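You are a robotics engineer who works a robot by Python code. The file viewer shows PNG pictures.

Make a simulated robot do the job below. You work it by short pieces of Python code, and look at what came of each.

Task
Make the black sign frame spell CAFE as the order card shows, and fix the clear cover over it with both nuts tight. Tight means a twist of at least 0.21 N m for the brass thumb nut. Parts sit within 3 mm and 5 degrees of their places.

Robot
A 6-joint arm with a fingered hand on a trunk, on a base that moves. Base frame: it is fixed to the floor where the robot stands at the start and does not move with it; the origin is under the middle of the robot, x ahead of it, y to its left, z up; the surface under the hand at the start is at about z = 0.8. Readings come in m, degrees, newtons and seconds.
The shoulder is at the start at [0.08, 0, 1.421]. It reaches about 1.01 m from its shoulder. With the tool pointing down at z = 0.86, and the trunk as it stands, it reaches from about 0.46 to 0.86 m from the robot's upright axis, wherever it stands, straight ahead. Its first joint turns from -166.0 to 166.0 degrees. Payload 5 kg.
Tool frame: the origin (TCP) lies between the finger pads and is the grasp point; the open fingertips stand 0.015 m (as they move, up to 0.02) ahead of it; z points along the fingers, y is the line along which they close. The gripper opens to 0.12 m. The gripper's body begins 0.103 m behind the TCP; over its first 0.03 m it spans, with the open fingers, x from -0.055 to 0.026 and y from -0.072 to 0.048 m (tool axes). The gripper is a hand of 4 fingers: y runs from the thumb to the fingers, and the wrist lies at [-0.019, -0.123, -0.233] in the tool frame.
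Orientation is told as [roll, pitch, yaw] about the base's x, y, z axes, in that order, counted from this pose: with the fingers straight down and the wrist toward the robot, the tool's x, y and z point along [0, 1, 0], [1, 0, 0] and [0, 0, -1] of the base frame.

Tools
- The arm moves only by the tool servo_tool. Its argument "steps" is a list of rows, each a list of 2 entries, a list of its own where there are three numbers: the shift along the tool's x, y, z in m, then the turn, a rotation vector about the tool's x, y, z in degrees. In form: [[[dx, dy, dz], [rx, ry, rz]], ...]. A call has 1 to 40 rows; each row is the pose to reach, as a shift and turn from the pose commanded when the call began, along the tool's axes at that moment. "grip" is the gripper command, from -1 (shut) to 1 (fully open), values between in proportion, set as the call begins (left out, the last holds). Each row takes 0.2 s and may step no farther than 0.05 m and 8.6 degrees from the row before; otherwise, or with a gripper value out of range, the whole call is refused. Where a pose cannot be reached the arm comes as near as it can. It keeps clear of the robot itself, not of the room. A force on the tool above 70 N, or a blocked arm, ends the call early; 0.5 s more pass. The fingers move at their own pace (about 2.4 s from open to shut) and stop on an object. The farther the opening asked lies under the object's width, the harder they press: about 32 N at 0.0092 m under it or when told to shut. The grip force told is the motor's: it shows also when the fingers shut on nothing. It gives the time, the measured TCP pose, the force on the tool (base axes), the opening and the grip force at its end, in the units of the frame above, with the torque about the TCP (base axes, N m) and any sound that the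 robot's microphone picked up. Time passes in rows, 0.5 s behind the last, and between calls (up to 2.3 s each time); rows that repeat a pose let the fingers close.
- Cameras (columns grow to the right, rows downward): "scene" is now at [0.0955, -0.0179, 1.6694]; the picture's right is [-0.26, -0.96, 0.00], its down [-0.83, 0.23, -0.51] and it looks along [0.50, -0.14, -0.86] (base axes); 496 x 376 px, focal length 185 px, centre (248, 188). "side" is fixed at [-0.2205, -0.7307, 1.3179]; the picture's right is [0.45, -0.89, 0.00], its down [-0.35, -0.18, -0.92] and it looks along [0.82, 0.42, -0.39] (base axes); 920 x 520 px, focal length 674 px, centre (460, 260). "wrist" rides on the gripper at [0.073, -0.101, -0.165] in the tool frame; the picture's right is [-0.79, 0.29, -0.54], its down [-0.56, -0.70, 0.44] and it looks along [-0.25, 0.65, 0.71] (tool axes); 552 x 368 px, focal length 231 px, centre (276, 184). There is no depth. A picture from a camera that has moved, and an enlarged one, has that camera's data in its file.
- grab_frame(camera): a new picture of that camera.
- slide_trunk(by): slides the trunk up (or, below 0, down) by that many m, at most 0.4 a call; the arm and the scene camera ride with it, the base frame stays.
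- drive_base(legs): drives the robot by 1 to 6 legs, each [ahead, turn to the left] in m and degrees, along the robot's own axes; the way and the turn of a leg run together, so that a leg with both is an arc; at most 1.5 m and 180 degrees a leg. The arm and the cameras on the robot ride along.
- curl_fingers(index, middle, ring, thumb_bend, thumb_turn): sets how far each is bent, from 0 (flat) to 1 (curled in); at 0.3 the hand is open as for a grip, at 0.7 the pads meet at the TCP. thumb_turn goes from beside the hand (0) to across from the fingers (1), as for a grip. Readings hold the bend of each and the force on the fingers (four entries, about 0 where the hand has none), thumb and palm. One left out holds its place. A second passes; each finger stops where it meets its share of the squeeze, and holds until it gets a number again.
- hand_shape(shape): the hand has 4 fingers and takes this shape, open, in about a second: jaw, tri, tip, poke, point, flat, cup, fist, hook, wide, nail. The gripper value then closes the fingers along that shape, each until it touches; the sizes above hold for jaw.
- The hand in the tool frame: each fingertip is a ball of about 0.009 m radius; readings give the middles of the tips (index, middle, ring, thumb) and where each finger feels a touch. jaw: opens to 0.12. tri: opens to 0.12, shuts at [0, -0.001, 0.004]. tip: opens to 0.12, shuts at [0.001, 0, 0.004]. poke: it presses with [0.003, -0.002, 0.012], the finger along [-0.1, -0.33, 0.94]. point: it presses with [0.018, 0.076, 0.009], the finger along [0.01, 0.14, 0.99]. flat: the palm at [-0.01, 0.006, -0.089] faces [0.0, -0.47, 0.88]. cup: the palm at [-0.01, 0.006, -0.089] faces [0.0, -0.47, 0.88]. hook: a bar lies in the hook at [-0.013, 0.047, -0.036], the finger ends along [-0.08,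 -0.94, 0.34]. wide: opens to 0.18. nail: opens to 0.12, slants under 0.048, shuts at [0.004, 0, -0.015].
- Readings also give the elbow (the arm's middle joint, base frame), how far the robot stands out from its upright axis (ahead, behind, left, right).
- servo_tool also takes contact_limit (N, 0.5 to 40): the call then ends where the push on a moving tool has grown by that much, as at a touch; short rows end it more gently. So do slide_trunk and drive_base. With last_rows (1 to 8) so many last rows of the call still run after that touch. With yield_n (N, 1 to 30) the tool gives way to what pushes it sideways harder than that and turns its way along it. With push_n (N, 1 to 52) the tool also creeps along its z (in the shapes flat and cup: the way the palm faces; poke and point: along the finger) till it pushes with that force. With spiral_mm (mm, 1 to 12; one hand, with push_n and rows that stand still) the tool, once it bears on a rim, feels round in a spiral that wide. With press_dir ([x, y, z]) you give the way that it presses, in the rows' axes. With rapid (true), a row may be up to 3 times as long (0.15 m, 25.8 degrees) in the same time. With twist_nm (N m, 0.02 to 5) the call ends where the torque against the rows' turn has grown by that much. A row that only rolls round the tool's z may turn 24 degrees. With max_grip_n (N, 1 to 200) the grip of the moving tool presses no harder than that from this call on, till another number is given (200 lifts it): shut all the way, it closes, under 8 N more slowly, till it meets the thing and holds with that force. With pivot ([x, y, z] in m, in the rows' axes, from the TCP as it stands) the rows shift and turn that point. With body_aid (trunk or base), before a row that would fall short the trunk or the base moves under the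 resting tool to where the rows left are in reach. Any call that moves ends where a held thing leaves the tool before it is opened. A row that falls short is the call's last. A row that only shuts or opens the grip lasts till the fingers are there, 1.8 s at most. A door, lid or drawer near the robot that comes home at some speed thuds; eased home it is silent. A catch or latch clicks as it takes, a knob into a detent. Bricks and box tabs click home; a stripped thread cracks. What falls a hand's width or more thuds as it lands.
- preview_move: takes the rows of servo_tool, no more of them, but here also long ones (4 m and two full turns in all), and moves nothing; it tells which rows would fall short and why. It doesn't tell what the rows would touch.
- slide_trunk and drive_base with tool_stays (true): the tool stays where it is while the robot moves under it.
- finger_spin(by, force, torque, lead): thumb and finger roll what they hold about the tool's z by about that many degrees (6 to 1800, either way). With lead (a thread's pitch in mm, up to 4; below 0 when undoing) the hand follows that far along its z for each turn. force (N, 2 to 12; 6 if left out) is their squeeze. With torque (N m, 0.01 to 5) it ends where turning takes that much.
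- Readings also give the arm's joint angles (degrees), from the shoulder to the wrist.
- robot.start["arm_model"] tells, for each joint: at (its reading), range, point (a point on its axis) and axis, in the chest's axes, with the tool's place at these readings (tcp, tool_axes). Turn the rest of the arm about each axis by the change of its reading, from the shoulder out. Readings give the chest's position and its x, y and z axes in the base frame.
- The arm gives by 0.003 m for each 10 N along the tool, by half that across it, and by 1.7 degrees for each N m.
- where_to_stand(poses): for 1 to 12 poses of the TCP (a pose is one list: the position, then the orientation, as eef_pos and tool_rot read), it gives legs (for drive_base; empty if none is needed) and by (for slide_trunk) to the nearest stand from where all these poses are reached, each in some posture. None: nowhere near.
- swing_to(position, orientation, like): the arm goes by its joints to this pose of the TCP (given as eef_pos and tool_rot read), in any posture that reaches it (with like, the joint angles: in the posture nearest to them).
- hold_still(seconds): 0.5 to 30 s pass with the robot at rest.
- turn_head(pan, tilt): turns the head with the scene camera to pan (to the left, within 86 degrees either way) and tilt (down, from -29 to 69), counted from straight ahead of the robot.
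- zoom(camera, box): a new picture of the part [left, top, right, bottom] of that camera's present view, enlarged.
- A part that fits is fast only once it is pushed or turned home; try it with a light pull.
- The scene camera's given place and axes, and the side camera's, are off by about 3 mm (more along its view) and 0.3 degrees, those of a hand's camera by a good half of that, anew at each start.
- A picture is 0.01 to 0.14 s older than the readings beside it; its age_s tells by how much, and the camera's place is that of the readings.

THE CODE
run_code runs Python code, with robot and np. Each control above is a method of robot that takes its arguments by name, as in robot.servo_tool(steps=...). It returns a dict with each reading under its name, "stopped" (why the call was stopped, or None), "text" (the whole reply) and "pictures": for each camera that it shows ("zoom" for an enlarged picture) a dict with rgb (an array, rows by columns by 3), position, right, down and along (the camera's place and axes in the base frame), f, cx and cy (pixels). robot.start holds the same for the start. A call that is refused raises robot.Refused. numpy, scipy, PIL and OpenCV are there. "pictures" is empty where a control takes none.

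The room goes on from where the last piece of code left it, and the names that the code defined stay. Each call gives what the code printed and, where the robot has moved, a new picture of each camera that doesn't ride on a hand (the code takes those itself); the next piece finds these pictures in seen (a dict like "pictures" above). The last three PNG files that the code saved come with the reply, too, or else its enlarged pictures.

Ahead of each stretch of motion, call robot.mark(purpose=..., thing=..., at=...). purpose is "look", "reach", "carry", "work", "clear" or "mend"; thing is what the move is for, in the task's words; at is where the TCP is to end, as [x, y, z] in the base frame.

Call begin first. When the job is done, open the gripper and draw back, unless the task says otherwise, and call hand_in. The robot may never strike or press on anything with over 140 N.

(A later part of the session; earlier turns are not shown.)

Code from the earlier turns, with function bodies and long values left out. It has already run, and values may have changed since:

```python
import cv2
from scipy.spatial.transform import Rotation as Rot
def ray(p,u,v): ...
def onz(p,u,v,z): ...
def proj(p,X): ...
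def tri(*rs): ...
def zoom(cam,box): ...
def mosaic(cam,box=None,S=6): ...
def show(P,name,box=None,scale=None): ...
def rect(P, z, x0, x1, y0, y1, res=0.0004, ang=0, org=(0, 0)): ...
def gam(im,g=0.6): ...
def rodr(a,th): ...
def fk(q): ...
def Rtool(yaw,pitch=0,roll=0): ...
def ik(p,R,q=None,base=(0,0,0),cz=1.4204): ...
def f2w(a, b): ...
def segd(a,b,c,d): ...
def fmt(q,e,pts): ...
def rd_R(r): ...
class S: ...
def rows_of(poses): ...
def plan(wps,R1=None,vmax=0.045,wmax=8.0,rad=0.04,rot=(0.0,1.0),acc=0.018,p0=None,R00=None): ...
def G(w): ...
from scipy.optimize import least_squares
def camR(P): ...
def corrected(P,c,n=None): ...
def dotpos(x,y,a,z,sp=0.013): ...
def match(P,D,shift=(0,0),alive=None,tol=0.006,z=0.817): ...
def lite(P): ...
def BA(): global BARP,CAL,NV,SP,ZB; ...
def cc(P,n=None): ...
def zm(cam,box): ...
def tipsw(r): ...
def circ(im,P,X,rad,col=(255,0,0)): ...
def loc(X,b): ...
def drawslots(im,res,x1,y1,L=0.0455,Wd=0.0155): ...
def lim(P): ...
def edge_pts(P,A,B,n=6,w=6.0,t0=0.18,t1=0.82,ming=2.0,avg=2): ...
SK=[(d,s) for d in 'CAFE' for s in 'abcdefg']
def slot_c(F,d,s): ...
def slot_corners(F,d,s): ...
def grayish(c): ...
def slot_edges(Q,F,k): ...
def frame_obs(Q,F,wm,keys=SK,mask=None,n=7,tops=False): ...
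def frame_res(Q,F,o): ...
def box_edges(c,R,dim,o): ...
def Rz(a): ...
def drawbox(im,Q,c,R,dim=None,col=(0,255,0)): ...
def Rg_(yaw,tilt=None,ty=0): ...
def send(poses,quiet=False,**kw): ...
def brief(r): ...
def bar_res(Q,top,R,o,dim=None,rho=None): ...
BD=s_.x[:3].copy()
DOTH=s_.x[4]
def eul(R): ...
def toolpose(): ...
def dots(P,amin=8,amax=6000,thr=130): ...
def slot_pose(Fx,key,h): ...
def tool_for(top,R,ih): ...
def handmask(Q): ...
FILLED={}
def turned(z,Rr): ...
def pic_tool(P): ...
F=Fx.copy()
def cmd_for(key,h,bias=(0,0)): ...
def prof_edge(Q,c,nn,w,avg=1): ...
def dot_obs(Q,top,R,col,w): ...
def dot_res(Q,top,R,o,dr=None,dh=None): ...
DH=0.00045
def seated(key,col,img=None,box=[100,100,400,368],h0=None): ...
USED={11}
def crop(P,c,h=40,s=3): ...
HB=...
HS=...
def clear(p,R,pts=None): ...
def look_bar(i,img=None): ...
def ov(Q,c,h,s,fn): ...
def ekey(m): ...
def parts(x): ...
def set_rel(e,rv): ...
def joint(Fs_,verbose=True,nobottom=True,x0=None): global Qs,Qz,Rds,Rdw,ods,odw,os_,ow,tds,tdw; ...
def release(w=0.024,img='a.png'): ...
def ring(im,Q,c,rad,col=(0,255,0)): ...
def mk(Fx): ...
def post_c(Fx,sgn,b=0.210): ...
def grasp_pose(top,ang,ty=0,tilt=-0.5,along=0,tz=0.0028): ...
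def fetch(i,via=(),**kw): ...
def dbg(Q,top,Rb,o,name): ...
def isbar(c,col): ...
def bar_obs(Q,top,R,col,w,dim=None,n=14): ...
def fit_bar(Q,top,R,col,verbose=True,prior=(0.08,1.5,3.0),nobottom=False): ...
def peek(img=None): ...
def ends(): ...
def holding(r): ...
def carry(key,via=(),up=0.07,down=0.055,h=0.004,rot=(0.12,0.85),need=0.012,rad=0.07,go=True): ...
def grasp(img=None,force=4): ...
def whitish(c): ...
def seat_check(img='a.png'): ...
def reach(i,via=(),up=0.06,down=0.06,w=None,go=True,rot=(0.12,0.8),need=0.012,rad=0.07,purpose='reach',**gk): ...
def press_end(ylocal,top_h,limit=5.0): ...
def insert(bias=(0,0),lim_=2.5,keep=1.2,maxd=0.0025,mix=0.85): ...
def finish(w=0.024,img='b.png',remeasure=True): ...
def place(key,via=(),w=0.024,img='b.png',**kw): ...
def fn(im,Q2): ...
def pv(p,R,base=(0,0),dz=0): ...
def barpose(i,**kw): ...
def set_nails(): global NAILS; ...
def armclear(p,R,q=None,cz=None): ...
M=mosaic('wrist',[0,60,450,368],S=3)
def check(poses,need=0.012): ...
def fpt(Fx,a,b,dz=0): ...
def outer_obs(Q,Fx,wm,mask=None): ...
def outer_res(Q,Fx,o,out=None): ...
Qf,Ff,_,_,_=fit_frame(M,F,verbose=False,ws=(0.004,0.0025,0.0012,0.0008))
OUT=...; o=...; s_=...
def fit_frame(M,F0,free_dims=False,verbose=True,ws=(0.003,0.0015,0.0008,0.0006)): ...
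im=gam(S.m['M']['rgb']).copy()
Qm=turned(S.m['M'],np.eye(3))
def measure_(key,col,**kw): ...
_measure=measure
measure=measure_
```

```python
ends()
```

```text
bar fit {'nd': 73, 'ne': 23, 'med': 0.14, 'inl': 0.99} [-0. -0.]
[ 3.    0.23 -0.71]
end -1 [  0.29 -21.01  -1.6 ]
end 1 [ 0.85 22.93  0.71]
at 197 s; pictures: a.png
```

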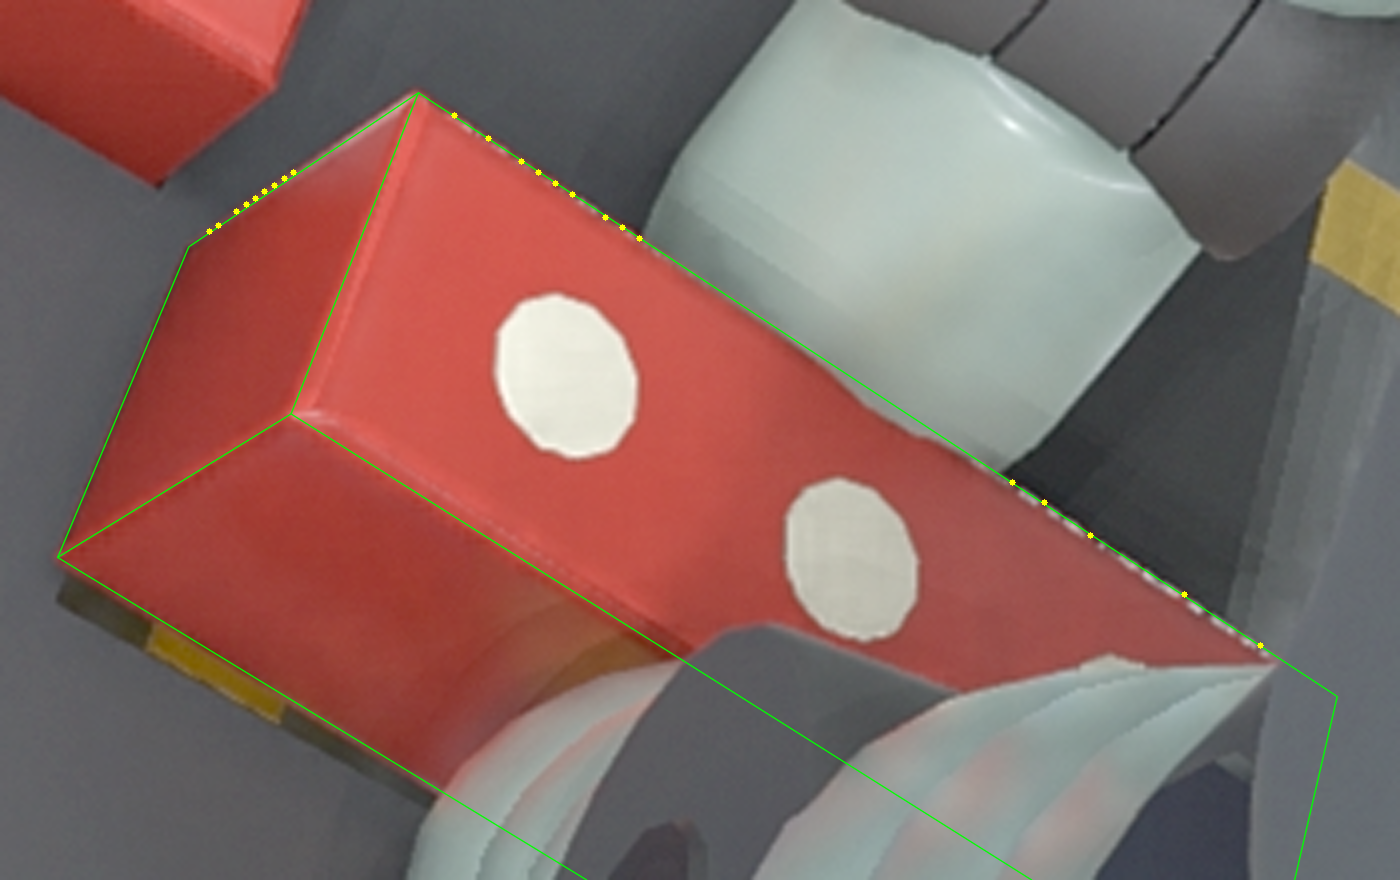

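```python
Rd=slot_pose(F,S.key,0)[1]
robot.mark(purpose='mend',thing='red bar',at=list(map(float,S.p+Rd@[-0.0005,-0.0011,0])))
p0=S.p+Rd@[-0.0005,-0.0011,0]
r=send([(p0+[0,0,0.0003],S.R),(p0,S.R)])
ends()
```

```text
t 197.2 pos [0.6733, 0.127, 0.8328] rot [0.1, -2.2, 15.5] F [0.4, 0.2, -0.5] w 0.009 gf 4.0 ff [3.6, 0.1, 0.0, 0.0, 3.8, 0.0] err [-1.2  0.6 -0.1] cz 1.4134 [[0.002, 0.0061, 0.0042], None, None, [0.0007, -0.0078, 0.0042]] 
bar fit {'nd': 73, 'ne': 22, 'med': 0.14, 'inl': 0.99} [-0.01  0.  ]
[ 1.   -2.14  0.55]
end -1 [  0.46 -21.76  -0.93]
end 1 [ 0.01 22.23 -0.17]
at 197 s; pictures: scene, side, a.png
```

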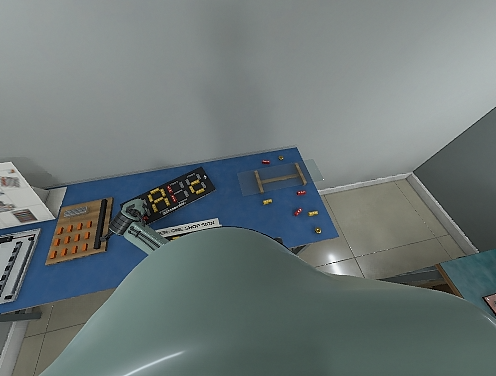

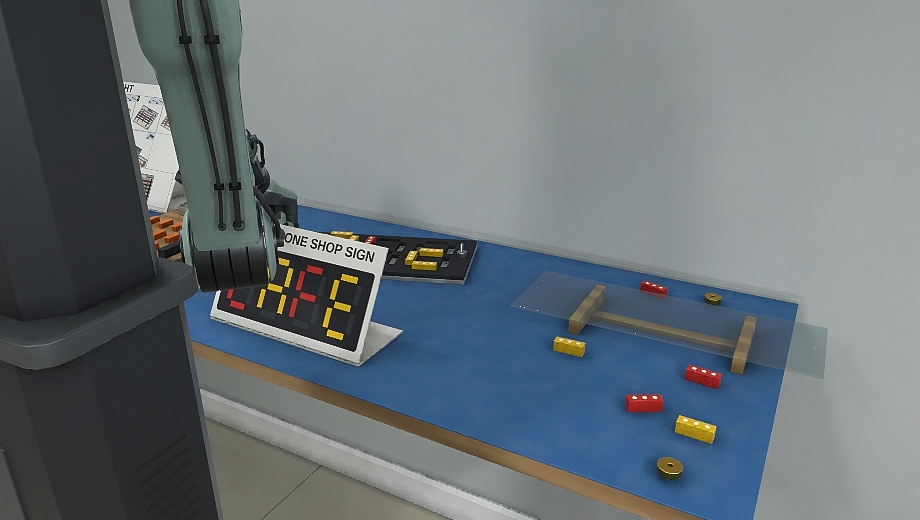

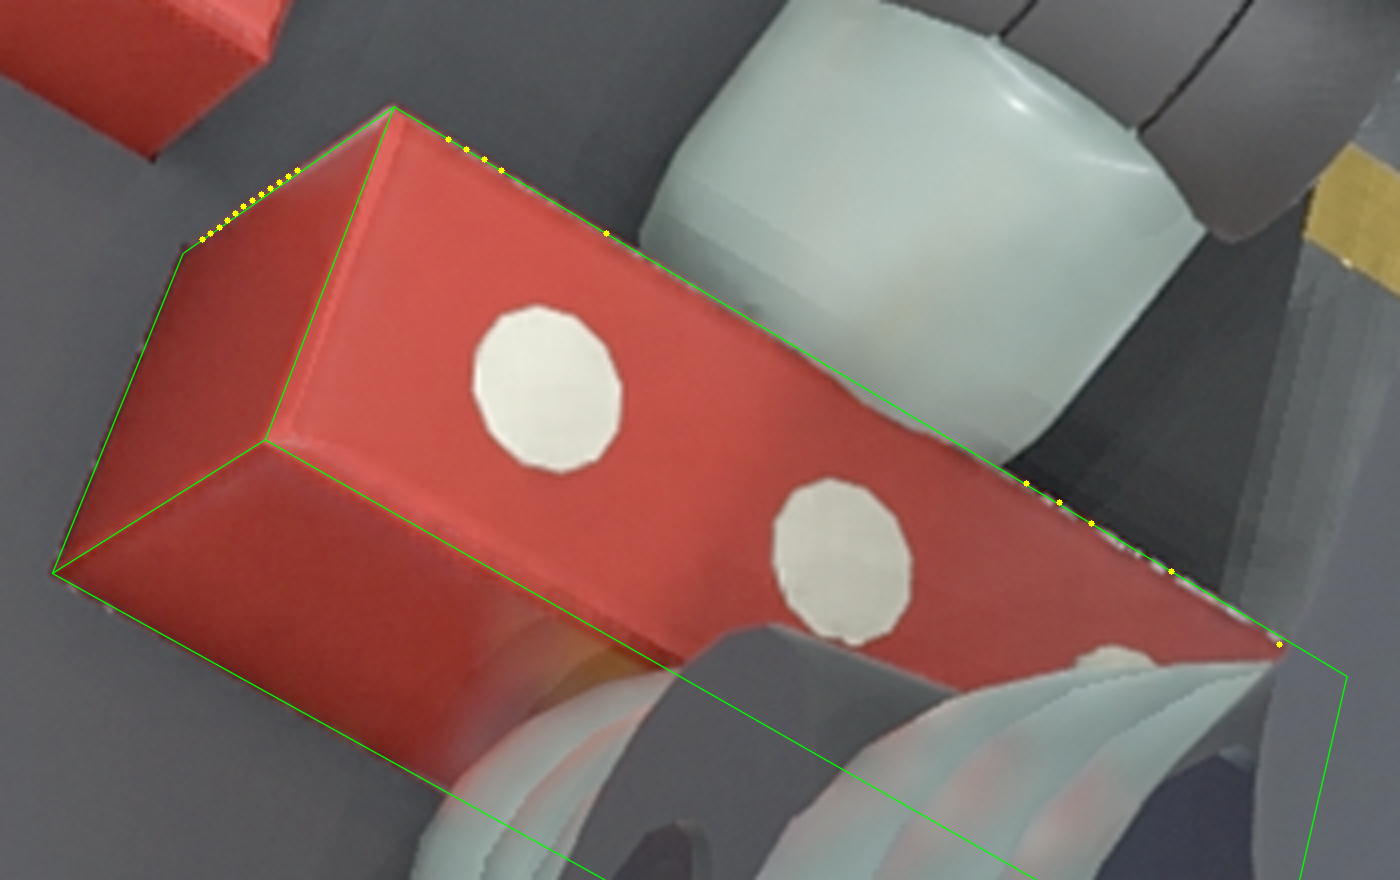

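```python
assert release(0.024,img='b.png')
def finish(w=0.024,img='b.png',remeasure=True):
    if remeasure: S.ih=S.ih0;measure(S.key,S.col)
    e=S.m['e'];assert abs(e[:2]).max()<0.003 and 0.002<e[2]<0.008
    set_nails();r=insert(bias=(0,0.00022))
    e,sl=peek('a.png')
    if r['stopped']: S.p=S.p+[0,0,S.offF[2]]
    else: S.neu=0.6*S.neu+0.4*S.offF[:2]
    assert e[2]<0.0009 and abs(e[:2]).max()<0.0013 and all(np.linalg.norm(s_)<4 for s_ in sl),'check the insertion'
    assert release(w,img=img)
def place(key,via=(),w=0.024,img='b.png',**kw):
    S.offF=np.r_[S.neu,-0.0005]
    ih=S.ih;S.ih=(ih[0]+[0.0004,-0.0002,0],ih[1]@Rz(-np.radians(0.6)))
    carry(key,via=via,h=0.0048,**kw);finish(w,img)
S.offB=np.array([-0.0005,0,-0.0003]);S.neu=np.array([-0.0003,-0.0001])
fetch(4,via=[],up=0.085,down=0.075,tilt=-1)
```

```text
t 198.9 pos [0.6735, 0.1273, 0.8329] rot [0.1, -2.3, 15.6] F [-0.2, -0.09, -0.22] w 0.0218 gf 0.0 ff [0.0, 0.0, 0.1, 0.0, 0.0, 0.1] err [-1.   0.9  0. ] cz 1.4134  
SEATED ('C', 'd') [array([-0.5,  0.4]), array([-0.36,  0.45])]
rows 22 ik 0.0000 forearm-card 0.118 hand-card 0.040 fl1 j6min -80 j4min 54 dq 8 every row is in reach
t 203.8 pos [0.8718, -0.5553, 0.8196] rot [-0.2, -0.9, -21.9] F [0.9, 0.4, -0.6] w 0.0218 gf 0.1 ff [0.0, 0.0, 0.1, 0.0, 0.0, 0.0] err [ 0.8 -0.8  0.3] cz 1.4134  
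bar fit {'nd': 108, 'ne': 100, 'med': 0.13, 'inl': 0.99} [ 0.02 -0.02]
to grasp pose mm [ 0.37  0.26 -1.53] dyaw -0.07 true-cmd [-0.87 -0.26  1.23]
t 205.1 pos [0.8712, -0.5544, 0.8182] rot [-0.2, -0.9, -21.9] F [0.2, -0.32, 0.05] w 0.0092 gf 4.1 ff [4.6, 0.0, 0.0, 0.0, 4.6, 0.0] err [-0.1 -0.2  0.5] cz 1.4134 [[0.0014, 0.0062, 0.0054], None, None, [0.0011, -0.0073, 0.0037]] 
bar fit {'nd': 83, 'ne': 74, 'med': 0.13, 'inl': 1.0} [ 0.02 -0.02]
in hand [ 1.12 -1.04  1.87] [0.3  1.89 4.74] world [ 0.8714 -0.5537  0.8165] [  0.02   0.96 -17.26] bar yaw -19.6
at 205 s; pictures: scene, side, b.png
```

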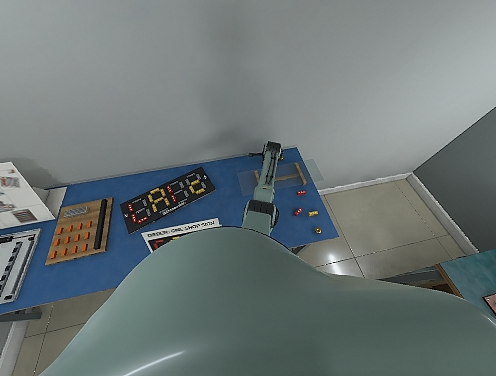

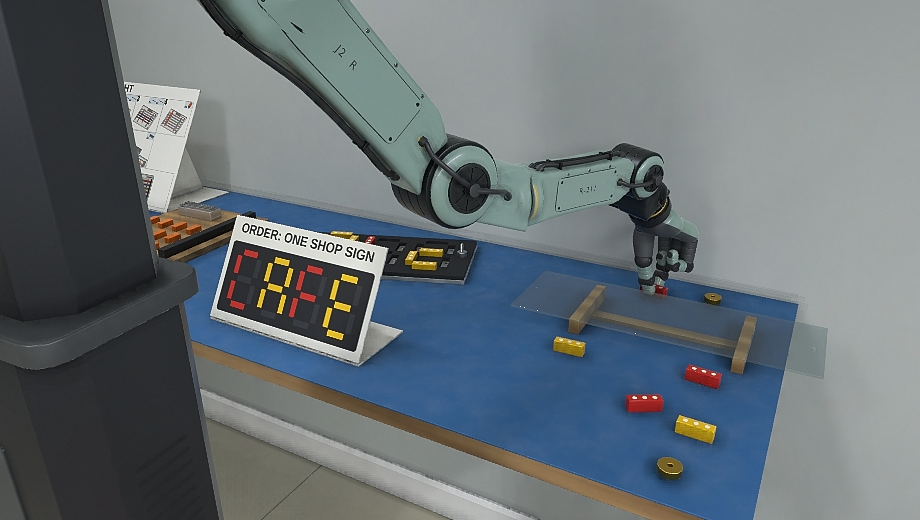

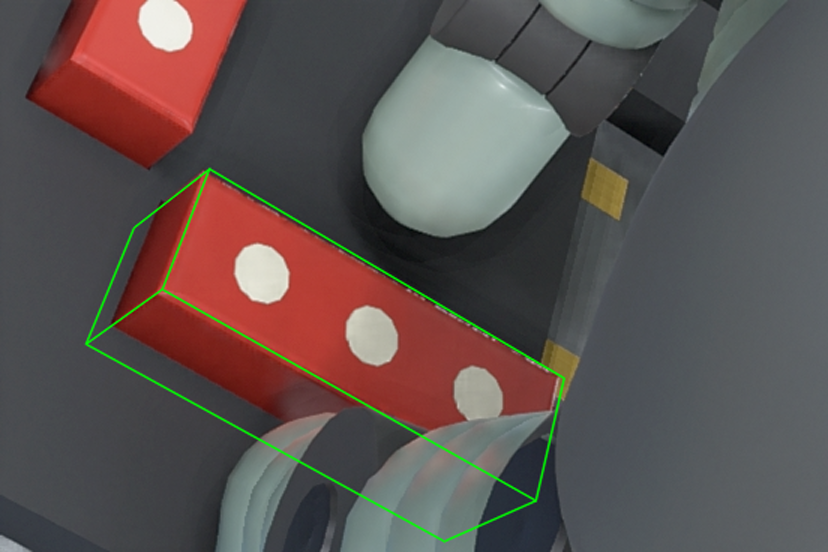

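```python
place(('C','a'),via=[],up=0.085,down=0.07)
```

```text
rows 22 ik 0.0000 forearm-card 0.106 hand-card 0.117 wr j6min -74 j4min 58 dq 8 every row is in reach
t 210.0 pos [0.7953, 0.1675, 0.8372] rot [-0.3, -2.0, 13.8] F [-0.1, 0.0, -0.4] w 0.0092 gf 3.7 ff [4.5, 0.0, 0.1, 0.0, 4.5, 0.1] err [-0.9  1.1 -0.1] cz 1.4134 [[0.0015, 0.0078, 0.0052], None, None, [0.0014, -0.0067, 0.0046]] 
frame fit {'n': 108, 'no': 12, 'med': 0.05, 'inl': 0.99} d mm [-1.83 -0.71 -0.25] deg [-0.03 -0.14 -0.01]
bar fit {'nd': 76, 'ne': 60, 'med': 0.12, 'inl': 1.0} [0.   0.01]
in hand [ 1.76 -0.89  1.81] [0.28 1.81 1.53] | bar vs slot mm [1.22 0.84 4.88] [-0.22 -0.11 -2.55] | true-cmd [ 0.35  0.82 -0.48]
end height -0.17
t 211.3 pos [0.7954, 0.1661, 0.8327] rot [-0.5, -2.1, 16.0] F [0.2, -0.9, 0.5] w 0.0092 gf 4.1 ff [4.6, 0.0, 0.0, 0.0, 4.5, 0.0] err [-0.5 -0.2  0.5] cz 1.4134 [[0.0021, 0.0072, 0.0059], None, None, [0.001, -0.006, 0.0045]] 
inserted: bar vs slot mm [0.24 0.78 0.47] [-0.28 -0.16 -0.29] dot slip px [array([ 1.4, -0.4]), array([ 1. , -0.1])] true-cmd [-0.07  0.64  0.16]
t 213.0 pos [0.7952, 0.1663, 0.8325] rot [-0.5, -2.1, 16.0] F [0.02, -0.04, 0.01] w 0.022 gf 0.1 ff [0.0, 0.0, 0.0, 0.0, 0.0, 0.0] err [-0.7 -0.   0.3] cz 1.4134  
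SEATED ('C', 'a') [array([-0.31,  0.07]), array([-0.31,  0.09])]
at 213 s; pictures: scene, side, a.png, b.png
```

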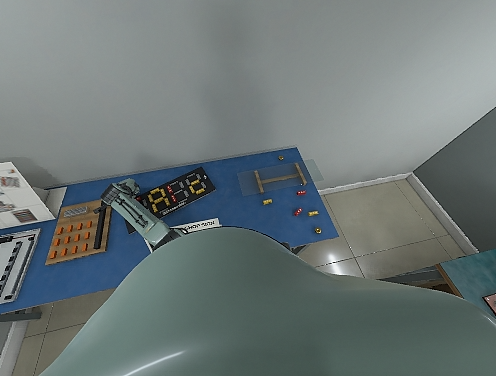

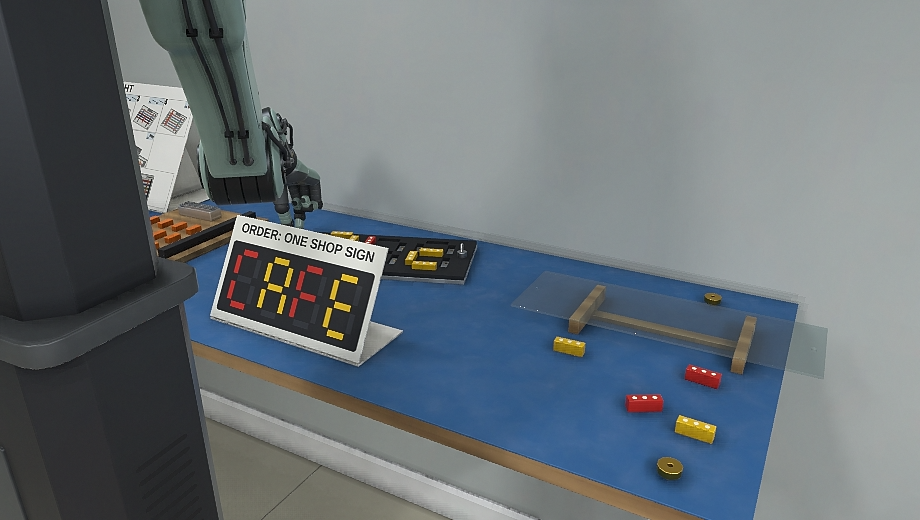

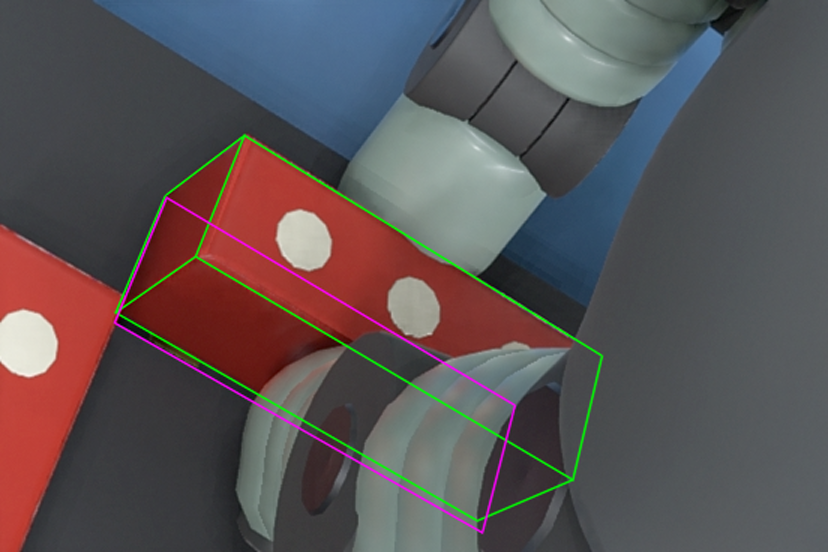

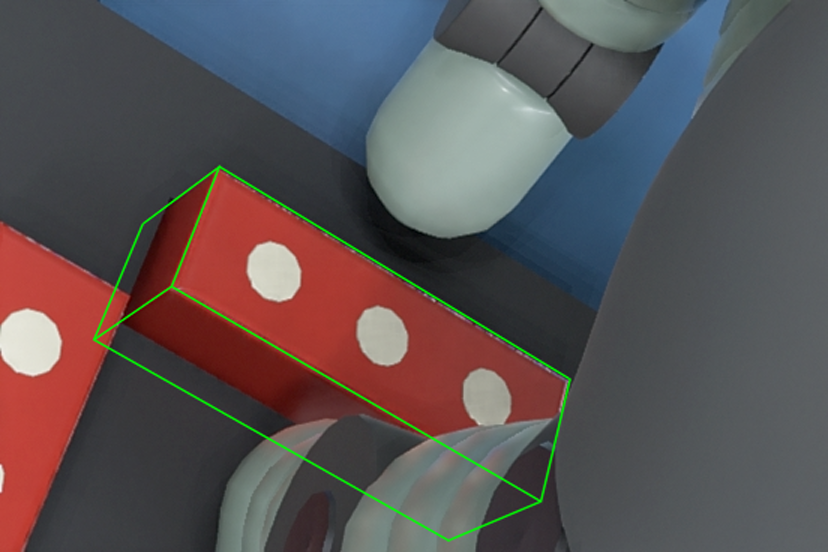

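```python
import inspect
print(BARP, USED)
P=robot.grab_frame(camera='scene')['pictures']['scene'];show(P['rgb'],'a.png',scale=2)
P=robot.grab_frame(camera='side')['pictures']['side'];show(P['rgb'],'b.png',scale=1.3)
```

```text
[[ 0.5012 -0.6823 -0.062 ]
 [ 0.6252 -0.6728 -0.126 ]
 [ 0.5274 -0.6148  0.4897]
 [ 0.4363 -0.5924 -0.442 ]
 [ 0.8707 -0.5541 -0.3429]
 [ 0.5551 -0.533  -0.5885]
 [ 0.4225 -0.5247  0.3021]
 [ 0.4694 -0.5002 -0.1985]
 [ 0.6205 -0.4841  0.0223]
 [ 0.4674 -0.4076 -0.0664]
 [ 0.5306 -0.3906 -0.0819]
 [ 0.5893 -0.3731 -0.0371]
 [ 0.5572 -0.2999 -0.6254]
 [ 0.4304 -0.2978  0.011 ]
 [ 0.4292 -0.006  -0.0072]
 [ 0.5386  0.1249 -0.0266]
 [ 0.5168  0.256   0.2365]
 [ 0.4998  0.3903 -0.0672]
 [ 0.8117 -0.3104 -0.0824]
 [ 0.5025 -0.4462 -0.1802]] {3, 4, 5, 6, 7, 9, 11, 12, 13, 14, 15, 16, 17, 18, 19}
at 213 s; pictures: a.png, b.png
```

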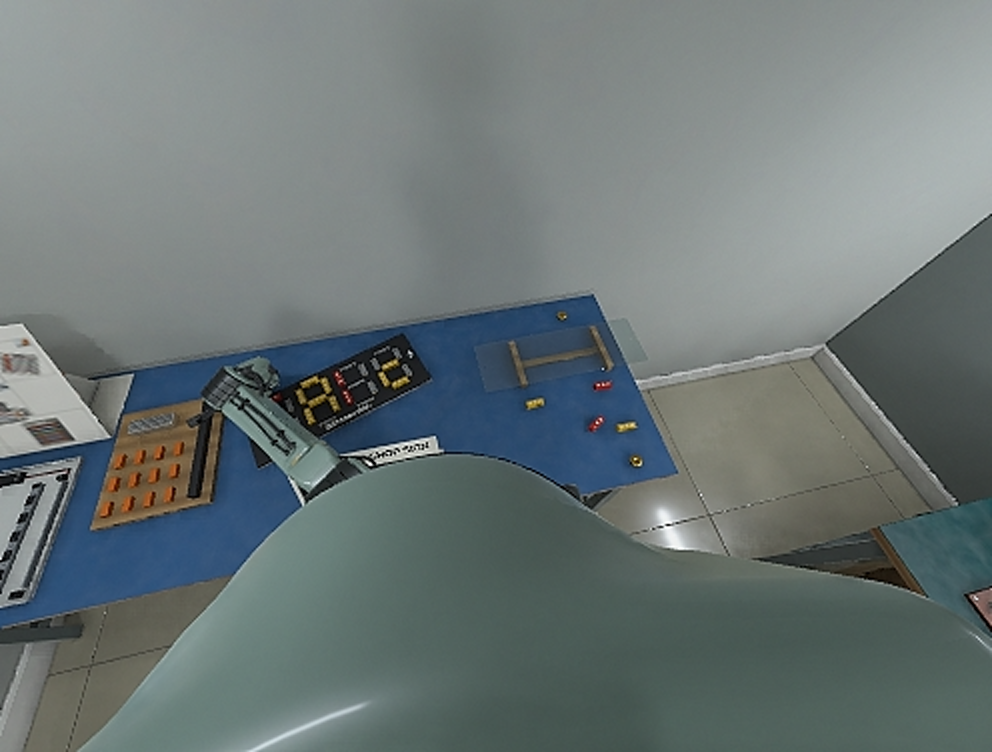

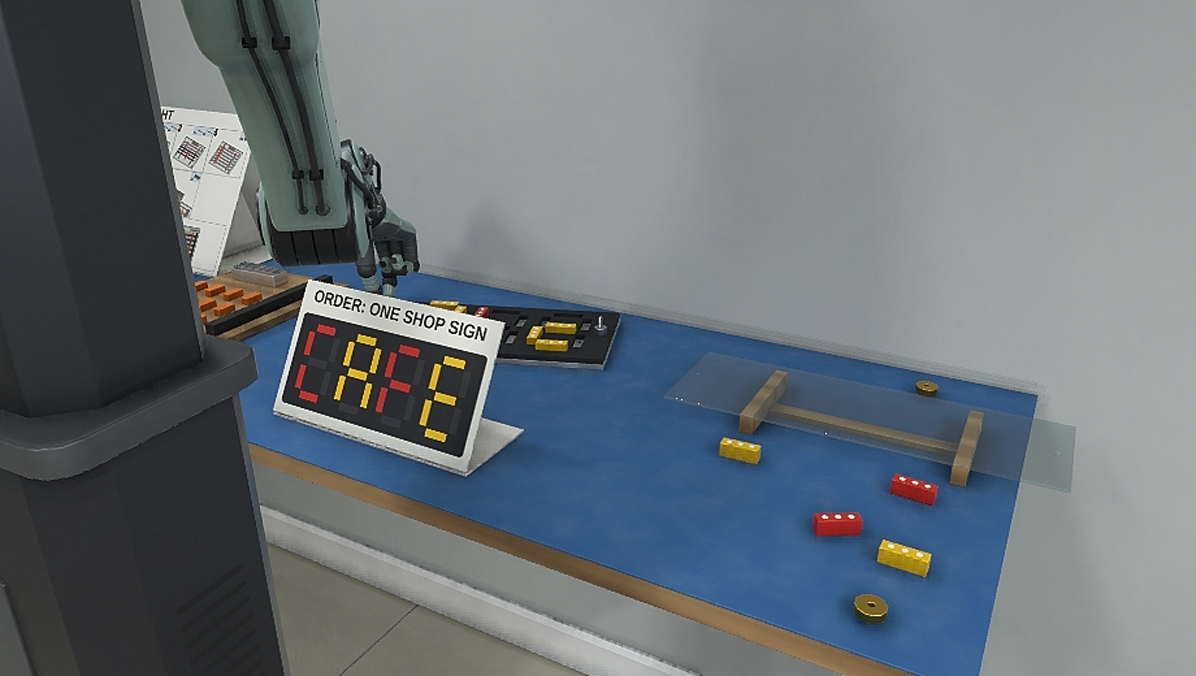

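```python
S.off=S.offB.copy()
for via in ([],[[0.76,-0.30,0.917]],[[0.74,-0.35,0.917]]):
    poses=reach(1,via=via,up=0.085,down=0.075,tilt=-1,go=False)
print(HB,HS)
print(S.r['gripper_width'],S.r.keys())
```

```text
rows 25 ik 0.0000 forearm-card 0.116 hand-card 0.106 body j6min -83 j4min 61 dq 10 every row is in reach
rows 26 ik 0.0000 forearm-card 0.115 hand-card 0.126 wr j6min -82 j4min 61 dq 9 every row is in reach
rows 25 ik 0.0000 forearm-card 0.116 hand-card 0.126 wr j6min -82 j4min 61 dq 9 every row is in reach
{'tips': ([-0.012, -0.033, 0.003], [0.013, 0.027, 0.017]), 'mid': ([-0.014, -0.048, -0.025], [0.018, 0.042, -0.008]), 'upper': ([-0.016, -0.06, -0.103], [0.024, 0.049, -0.025]), 'curled': ([-0.056, -0.02, -0.103], [-0.005, 0.047, -0.026]), 'body': ([-0.06, -0.08, -0.155], [0.029, 0.05, -0.103]), 'tips2': ([-0.012, -0.036, -0.008], [0.013, 0.034, 0.003])} {'cam': ([0.076, -0.107, -0.172], 0.022), 'fl1': ([-0.019, -0.07, -0.163], 0.045), 'fl2': ([-0.019, -0.095, -0.195], 0.05), 'wr': ([-0.019, -0.123, -0.233], 0.06)}
0.022 dict_keys(['stopped', 'text', 'time_s', 'eef_pos', 'tool_rot', 'force', 'mean force', 'torque', 'gripper_width', 'grip_force', 'shape', 'bend', 'finger forces', 'fingertips', 'joint angles', 'elbow', "joints allow a turn about the tool's z of", 'trunk travel left (down, up)', 'robot x, y, heading', 'stands out', 'chest position', 'chest axes', 'head pan, tilt', 'pictures'])
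at 213 s; pictures: scene, side
```

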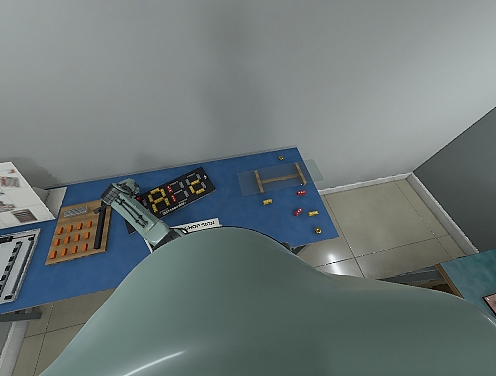

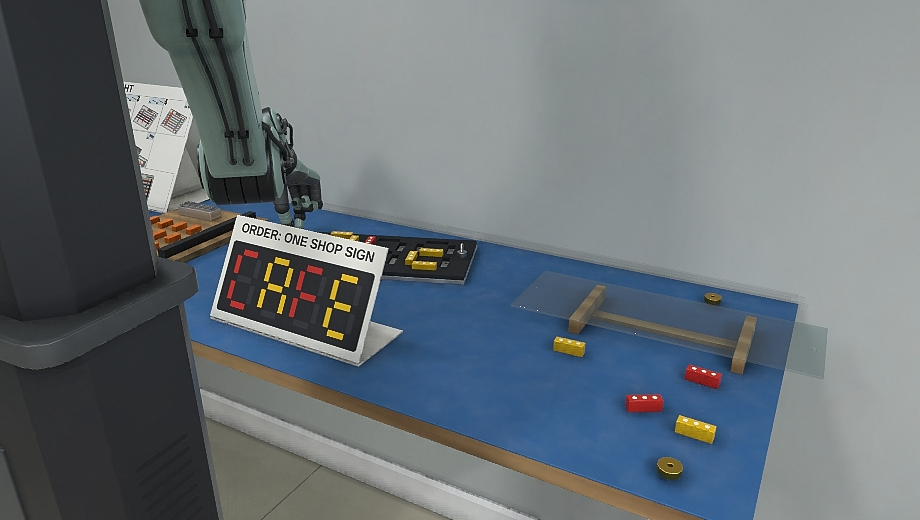

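```python
MSc=mosaic('scene',[225,135,345,245],S=6);MDc=mosaic('side',[495,255,845,495],S=4)
show(MSc['rgb'],'a.png',scale=1.7);show(MDc['rgb'],'b.png')
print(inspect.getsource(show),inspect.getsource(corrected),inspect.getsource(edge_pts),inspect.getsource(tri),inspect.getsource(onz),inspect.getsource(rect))
```

```text
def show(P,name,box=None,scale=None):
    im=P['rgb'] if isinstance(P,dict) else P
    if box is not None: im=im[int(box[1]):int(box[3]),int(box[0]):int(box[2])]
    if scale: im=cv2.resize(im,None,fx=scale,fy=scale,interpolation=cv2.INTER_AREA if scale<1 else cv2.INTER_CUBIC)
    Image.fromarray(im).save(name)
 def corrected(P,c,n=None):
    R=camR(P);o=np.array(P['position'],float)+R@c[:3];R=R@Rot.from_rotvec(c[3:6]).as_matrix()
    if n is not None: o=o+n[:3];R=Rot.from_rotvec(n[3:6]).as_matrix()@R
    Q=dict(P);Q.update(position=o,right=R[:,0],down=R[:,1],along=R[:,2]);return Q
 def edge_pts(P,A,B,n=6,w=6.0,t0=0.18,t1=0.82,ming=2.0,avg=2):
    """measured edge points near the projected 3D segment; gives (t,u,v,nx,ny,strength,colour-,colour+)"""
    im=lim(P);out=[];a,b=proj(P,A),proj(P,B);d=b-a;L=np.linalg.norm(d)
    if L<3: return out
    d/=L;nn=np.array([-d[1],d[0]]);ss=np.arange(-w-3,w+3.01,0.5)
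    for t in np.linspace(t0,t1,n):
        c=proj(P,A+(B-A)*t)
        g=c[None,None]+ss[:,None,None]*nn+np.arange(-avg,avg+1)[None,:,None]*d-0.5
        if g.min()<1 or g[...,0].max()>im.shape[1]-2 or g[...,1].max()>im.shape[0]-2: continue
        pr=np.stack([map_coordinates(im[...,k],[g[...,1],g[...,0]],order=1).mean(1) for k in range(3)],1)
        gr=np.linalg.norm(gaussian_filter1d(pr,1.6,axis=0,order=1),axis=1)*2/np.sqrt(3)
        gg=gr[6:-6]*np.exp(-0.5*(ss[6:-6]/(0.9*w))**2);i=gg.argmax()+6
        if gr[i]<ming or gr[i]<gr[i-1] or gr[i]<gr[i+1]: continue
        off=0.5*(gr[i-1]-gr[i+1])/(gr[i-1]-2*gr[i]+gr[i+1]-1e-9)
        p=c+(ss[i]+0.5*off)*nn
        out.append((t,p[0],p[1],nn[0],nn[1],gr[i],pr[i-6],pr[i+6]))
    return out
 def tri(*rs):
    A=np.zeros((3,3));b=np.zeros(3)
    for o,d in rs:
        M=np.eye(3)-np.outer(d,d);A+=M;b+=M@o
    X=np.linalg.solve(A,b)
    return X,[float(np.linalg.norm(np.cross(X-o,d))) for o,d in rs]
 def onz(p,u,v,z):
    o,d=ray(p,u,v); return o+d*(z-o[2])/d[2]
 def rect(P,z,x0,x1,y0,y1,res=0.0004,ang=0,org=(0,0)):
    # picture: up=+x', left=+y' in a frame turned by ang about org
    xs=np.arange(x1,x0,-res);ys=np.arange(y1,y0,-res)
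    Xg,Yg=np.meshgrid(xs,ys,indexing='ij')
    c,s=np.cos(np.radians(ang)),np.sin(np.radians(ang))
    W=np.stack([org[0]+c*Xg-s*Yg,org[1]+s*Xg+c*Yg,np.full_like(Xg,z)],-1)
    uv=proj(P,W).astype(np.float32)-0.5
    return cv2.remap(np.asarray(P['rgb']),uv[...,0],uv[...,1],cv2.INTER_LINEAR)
at 213 s; pictures: a.png, b.png
```

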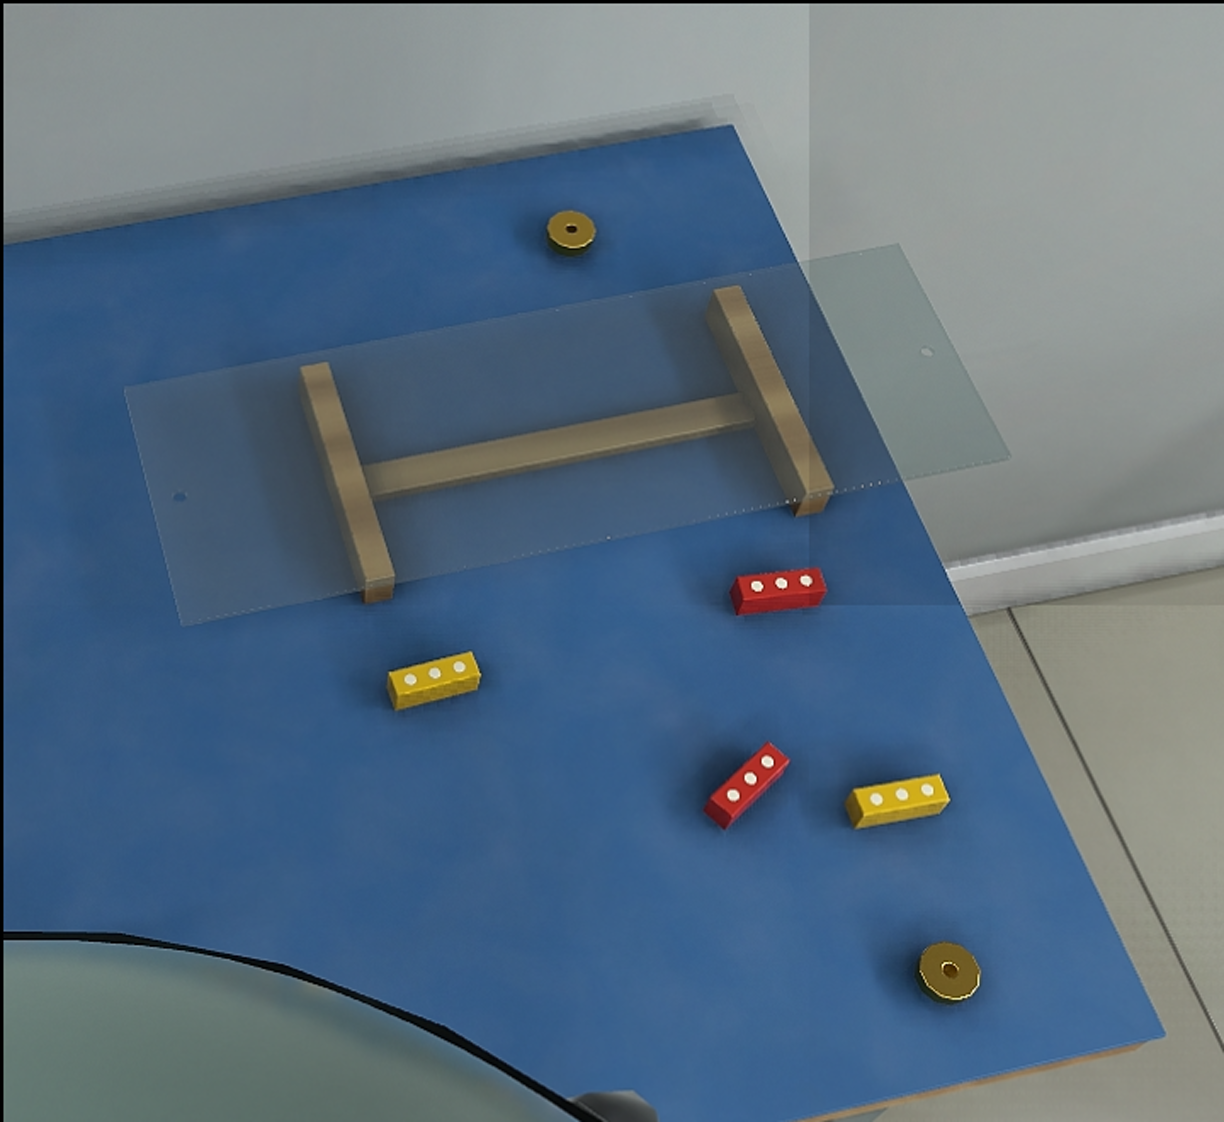

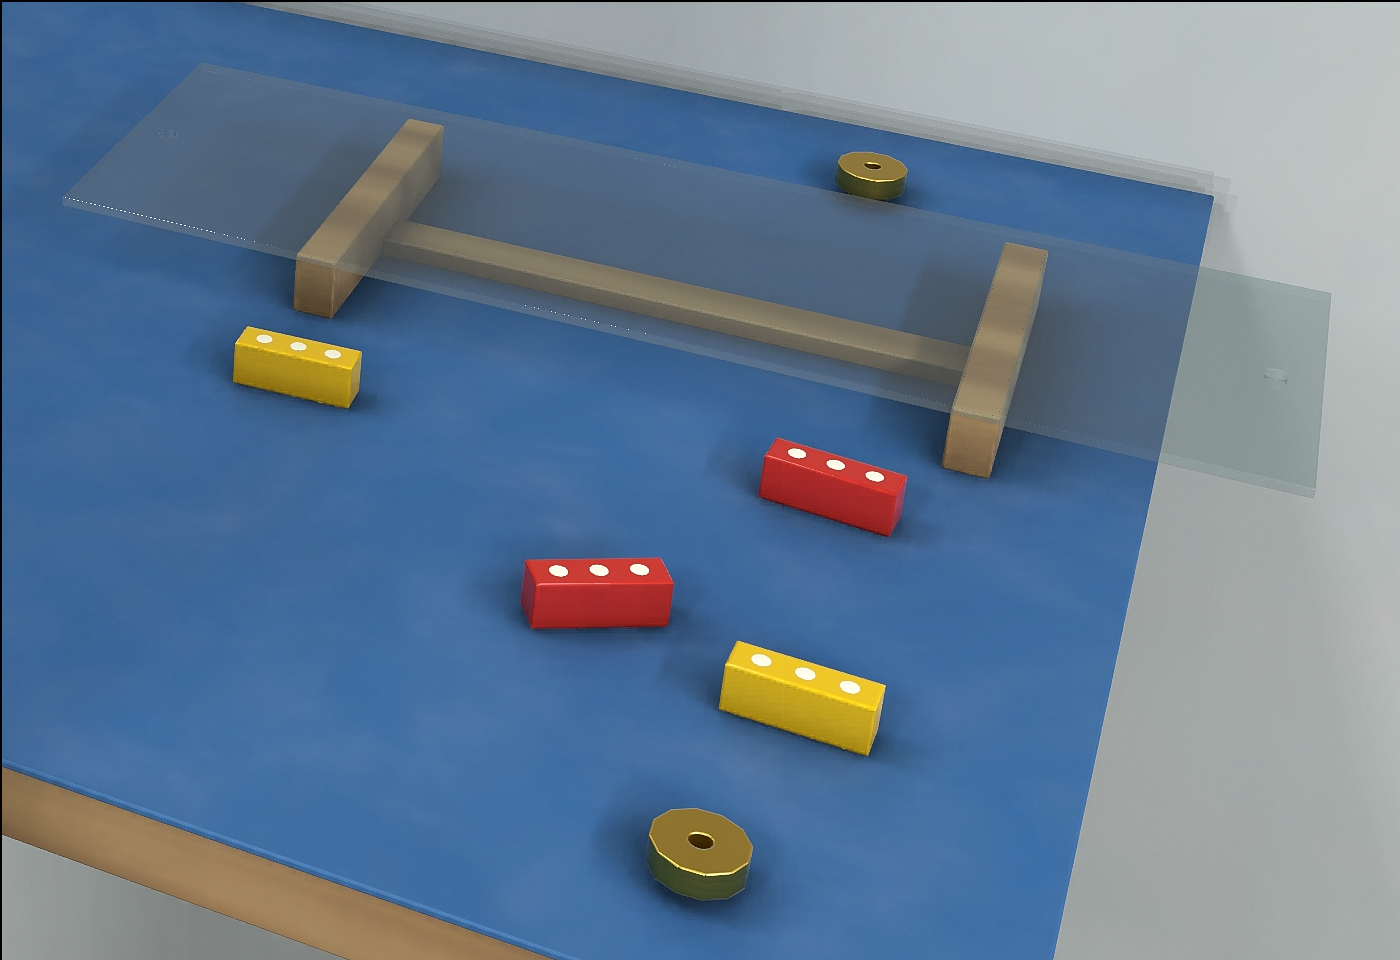

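```python
Qs=cc(MSc);Qd=cc(MDc,NV[1])
k=1.7
pts={'FL':((124,387),(203,63)),'NL':((182,625),(64,197)),'FR':((899,243),(1331,293)),'NR':((1012,457),(1315,488)),'HL':((180,496),(169,131)),'HR':((927,351),(1276,373)),
'nutF':((571,229),(872,166)),'nutN':((950,970),(701,841)),'b8':((435,673),(298,346)),'b1':((781.5,583),(835.5,465)),'b2':((750.5,778.5),(599,570.5)),'b0':((902,795),(805,674))}
for n,(a,b) in pts.items():
    X,e=tri(ray(Qs,a[0]/k,a[1]/k),ray(Qd,*b));print(n,np.round(X,4),np.round(np.array(e)*1e3,2))
print(ZB,BD,DOTH,DH)
```

```text
FL [ 0.825  -0.3716  0.8264] [0.07 0.07]
NL [ 0.6743 -0.3674  0.827 ] [0.54 0.54]
FR [ 0.8115 -0.8208  0.8272] [0.2 0.2]
NR [ 0.6614 -0.8162  0.8277] [0.17 0.17]
HL [ 0.7482 -0.3843  0.8283] [0.3 0.3]
HR [ 0.7372 -0.8033  0.8274] [0.25 0.25]
nutF [ 0.8801 -0.6505  0.812 ] [0. 0.]
nutN [ 0.4169 -0.6682  0.8119] [0.05 0.05]
b8 [ 0.621  -0.484   0.8165] [0.19 0.19]
b1 [ 0.6259 -0.6727  0.8161] [0.09 0.09]
b2 [ 0.5279 -0.6148  0.8162] [0.09 0.09]
b0 [ 0.5015 -0.6822  0.8162] [0.01 0.01]
0.8165458024432287 [0.0139 0.044  0.0164] 0.00038209388368313314 0.00045
at 213 s; pictures: none, as the robot has not moved
```

```python
fetch(1,via=[],up=0.085,down=0.075,tilt=-1)
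place(('F','a'),via=[],up=0.085,down=0.07)
```

```text
rows 25 ik 0.0000 forearm-card 0.116 hand-card 0.106 body j6min -83 j4min 61 dq 10 every row is in reach
t 218.4 pos [0.6259, -0.6734, 0.8196] rot [-0.2, -0.9, -9.3] F [-0.1, 0.0, -0.1] w 0.022 gf 0.0 ff [0.0, 0.0, 0.1, 0.0, 0.0, 0.0] err [ 0.3 -0.2  0.9] cz 1.4134  
bar fit {'nd': 108, 'ne': 92, 'med': 0.13, 'inl': 0.99} [ 0.05 -0.  ]
to grasp pose mm [-0.02 -0.17  0.07] dyaw 0.05 true-cmd [-0.63  0.07  0.24]
t 219.7 pos [0.626, -0.6734, 0.8198] rot [-0.2, -0.9, -9.3] F [0.14, -0.22, 0.31] w 0.0062 gf 3.8 ff [5.3, 0.0, 0.0, 0.0, 5.2, 0.1] err [ 0.4 -0.2  1.1] cz 1.4134 [[0.0019, 0.0055, 0.0061], None, None, [0.0003, -0.0082, 0.0038]] 
bar fit {'nd': 66, 'ne': 82, 'med': 0.16, 'inl': 0.99} [ 0.04 -0.01]
in hand [ 0.05 -1.75  2.47] [0.31 1.07 4.1 ] world [ 0.6245 -0.6727  0.8157] [-0.01  0.34 -5.21] bar yaw -7.2
rows 22 ik 0.0000 forearm-card 0.093 hand-card 0.140 cam j6min -84 j4min 69 dq 6 every row is in reach
t 224.5 pos [0.8589, -0.0216, 0.8388] rot [-0.2, -1.1, 14.4] F [0.0, -0.3, 0.5] w 0.0056 gf 4.5 ff [5.3, 0.0, 0.0, 0.1, 5.3, 0.1] err [1.1 1.4 0.9] cz 1.4134 [[0.0028, 0.006, 0.0064], None, None, [0.0008, -0.0074, 0.0041]] 
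frame fit {'n': 158, 'no': 21, 'med': 0.05, 'inl': 1.0} d mm [-0.84 -1.2   1.36] deg [-0.02 -0.06  0.05]
bar fit {'nd': 66, 'ne': 46, 'med': 0.13, 'inl': 0.98} [0.05 0.01]
in hand [-0.18 -1.53  2.82] [0.28 2.89 4.12] | bar vs slot mm [ 1.8  -0.44  5.03] [-0.19  1.78  0.68] | true-cmd [1.52 1.04 0.06]
end height -1.38
STOP: stopped in row 5: the force on the tool changed by as much as was asked; the commanded pose now lies on the row's line, as far along as the tool got
t 226.3 pos [0.8561, -0.0223, 0.833] rot [-0.2, -1.2, 13.9] F [-0.2, -0.2, 0.9] w 0.0056 gf 4.1 ff [5.5, 0.0, 0.0, 0.0, 5.6, 0.1] err [-1.3 -0.1  0.3] cz 1.4134 [[0.0025, 0.0048, 0.0061], None, None, [0.0008, -0.0083, 0.0041]] 
inserted: bar vs slot mm [ 0.41  0.5  -0.07] [-0.17  1.79  0.17] dot slip px [array([1.7, 0.6])] true-cmd [0.34 0.66 0.15]
t 228.0 pos [0.8562, -0.022, 0.8328] rot [-0.2, -1.2, 13.9] F [0.01, -0.2, 0.07] w 0.0246 gf 0.1 ff [0.0, 0.1, 0.1, 0.1, 0.0, 0.0] err [-1.2  0.2 -0. ] cz 1.4134  
NOT SURE ('F', 'a') [array([ 3.4 , -4.18]), array([ 1.95, -3.27])]
Traceback (most recent call last):
  File "code105", line 2, in <module>
    place(('F','a'),via=[],up=0.085,down=0.07)
    ~~~~~^^^^^^^^^^^^^^^^^^^^^^^^^^^^^^^^^^^^^
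  File "code97", line 14, in place
    carry(key,via=via,h=0.0048,**kw);finish(w,img)
                                     ~~~~~~^^^^^^^
  File "code97", line 10, in finish
    assert release(w,img=img)
           ~~~~~~~^^^^^^^^^^^
AssertionError
at 228 s; pictures: scene, side, a.png, b.png
```

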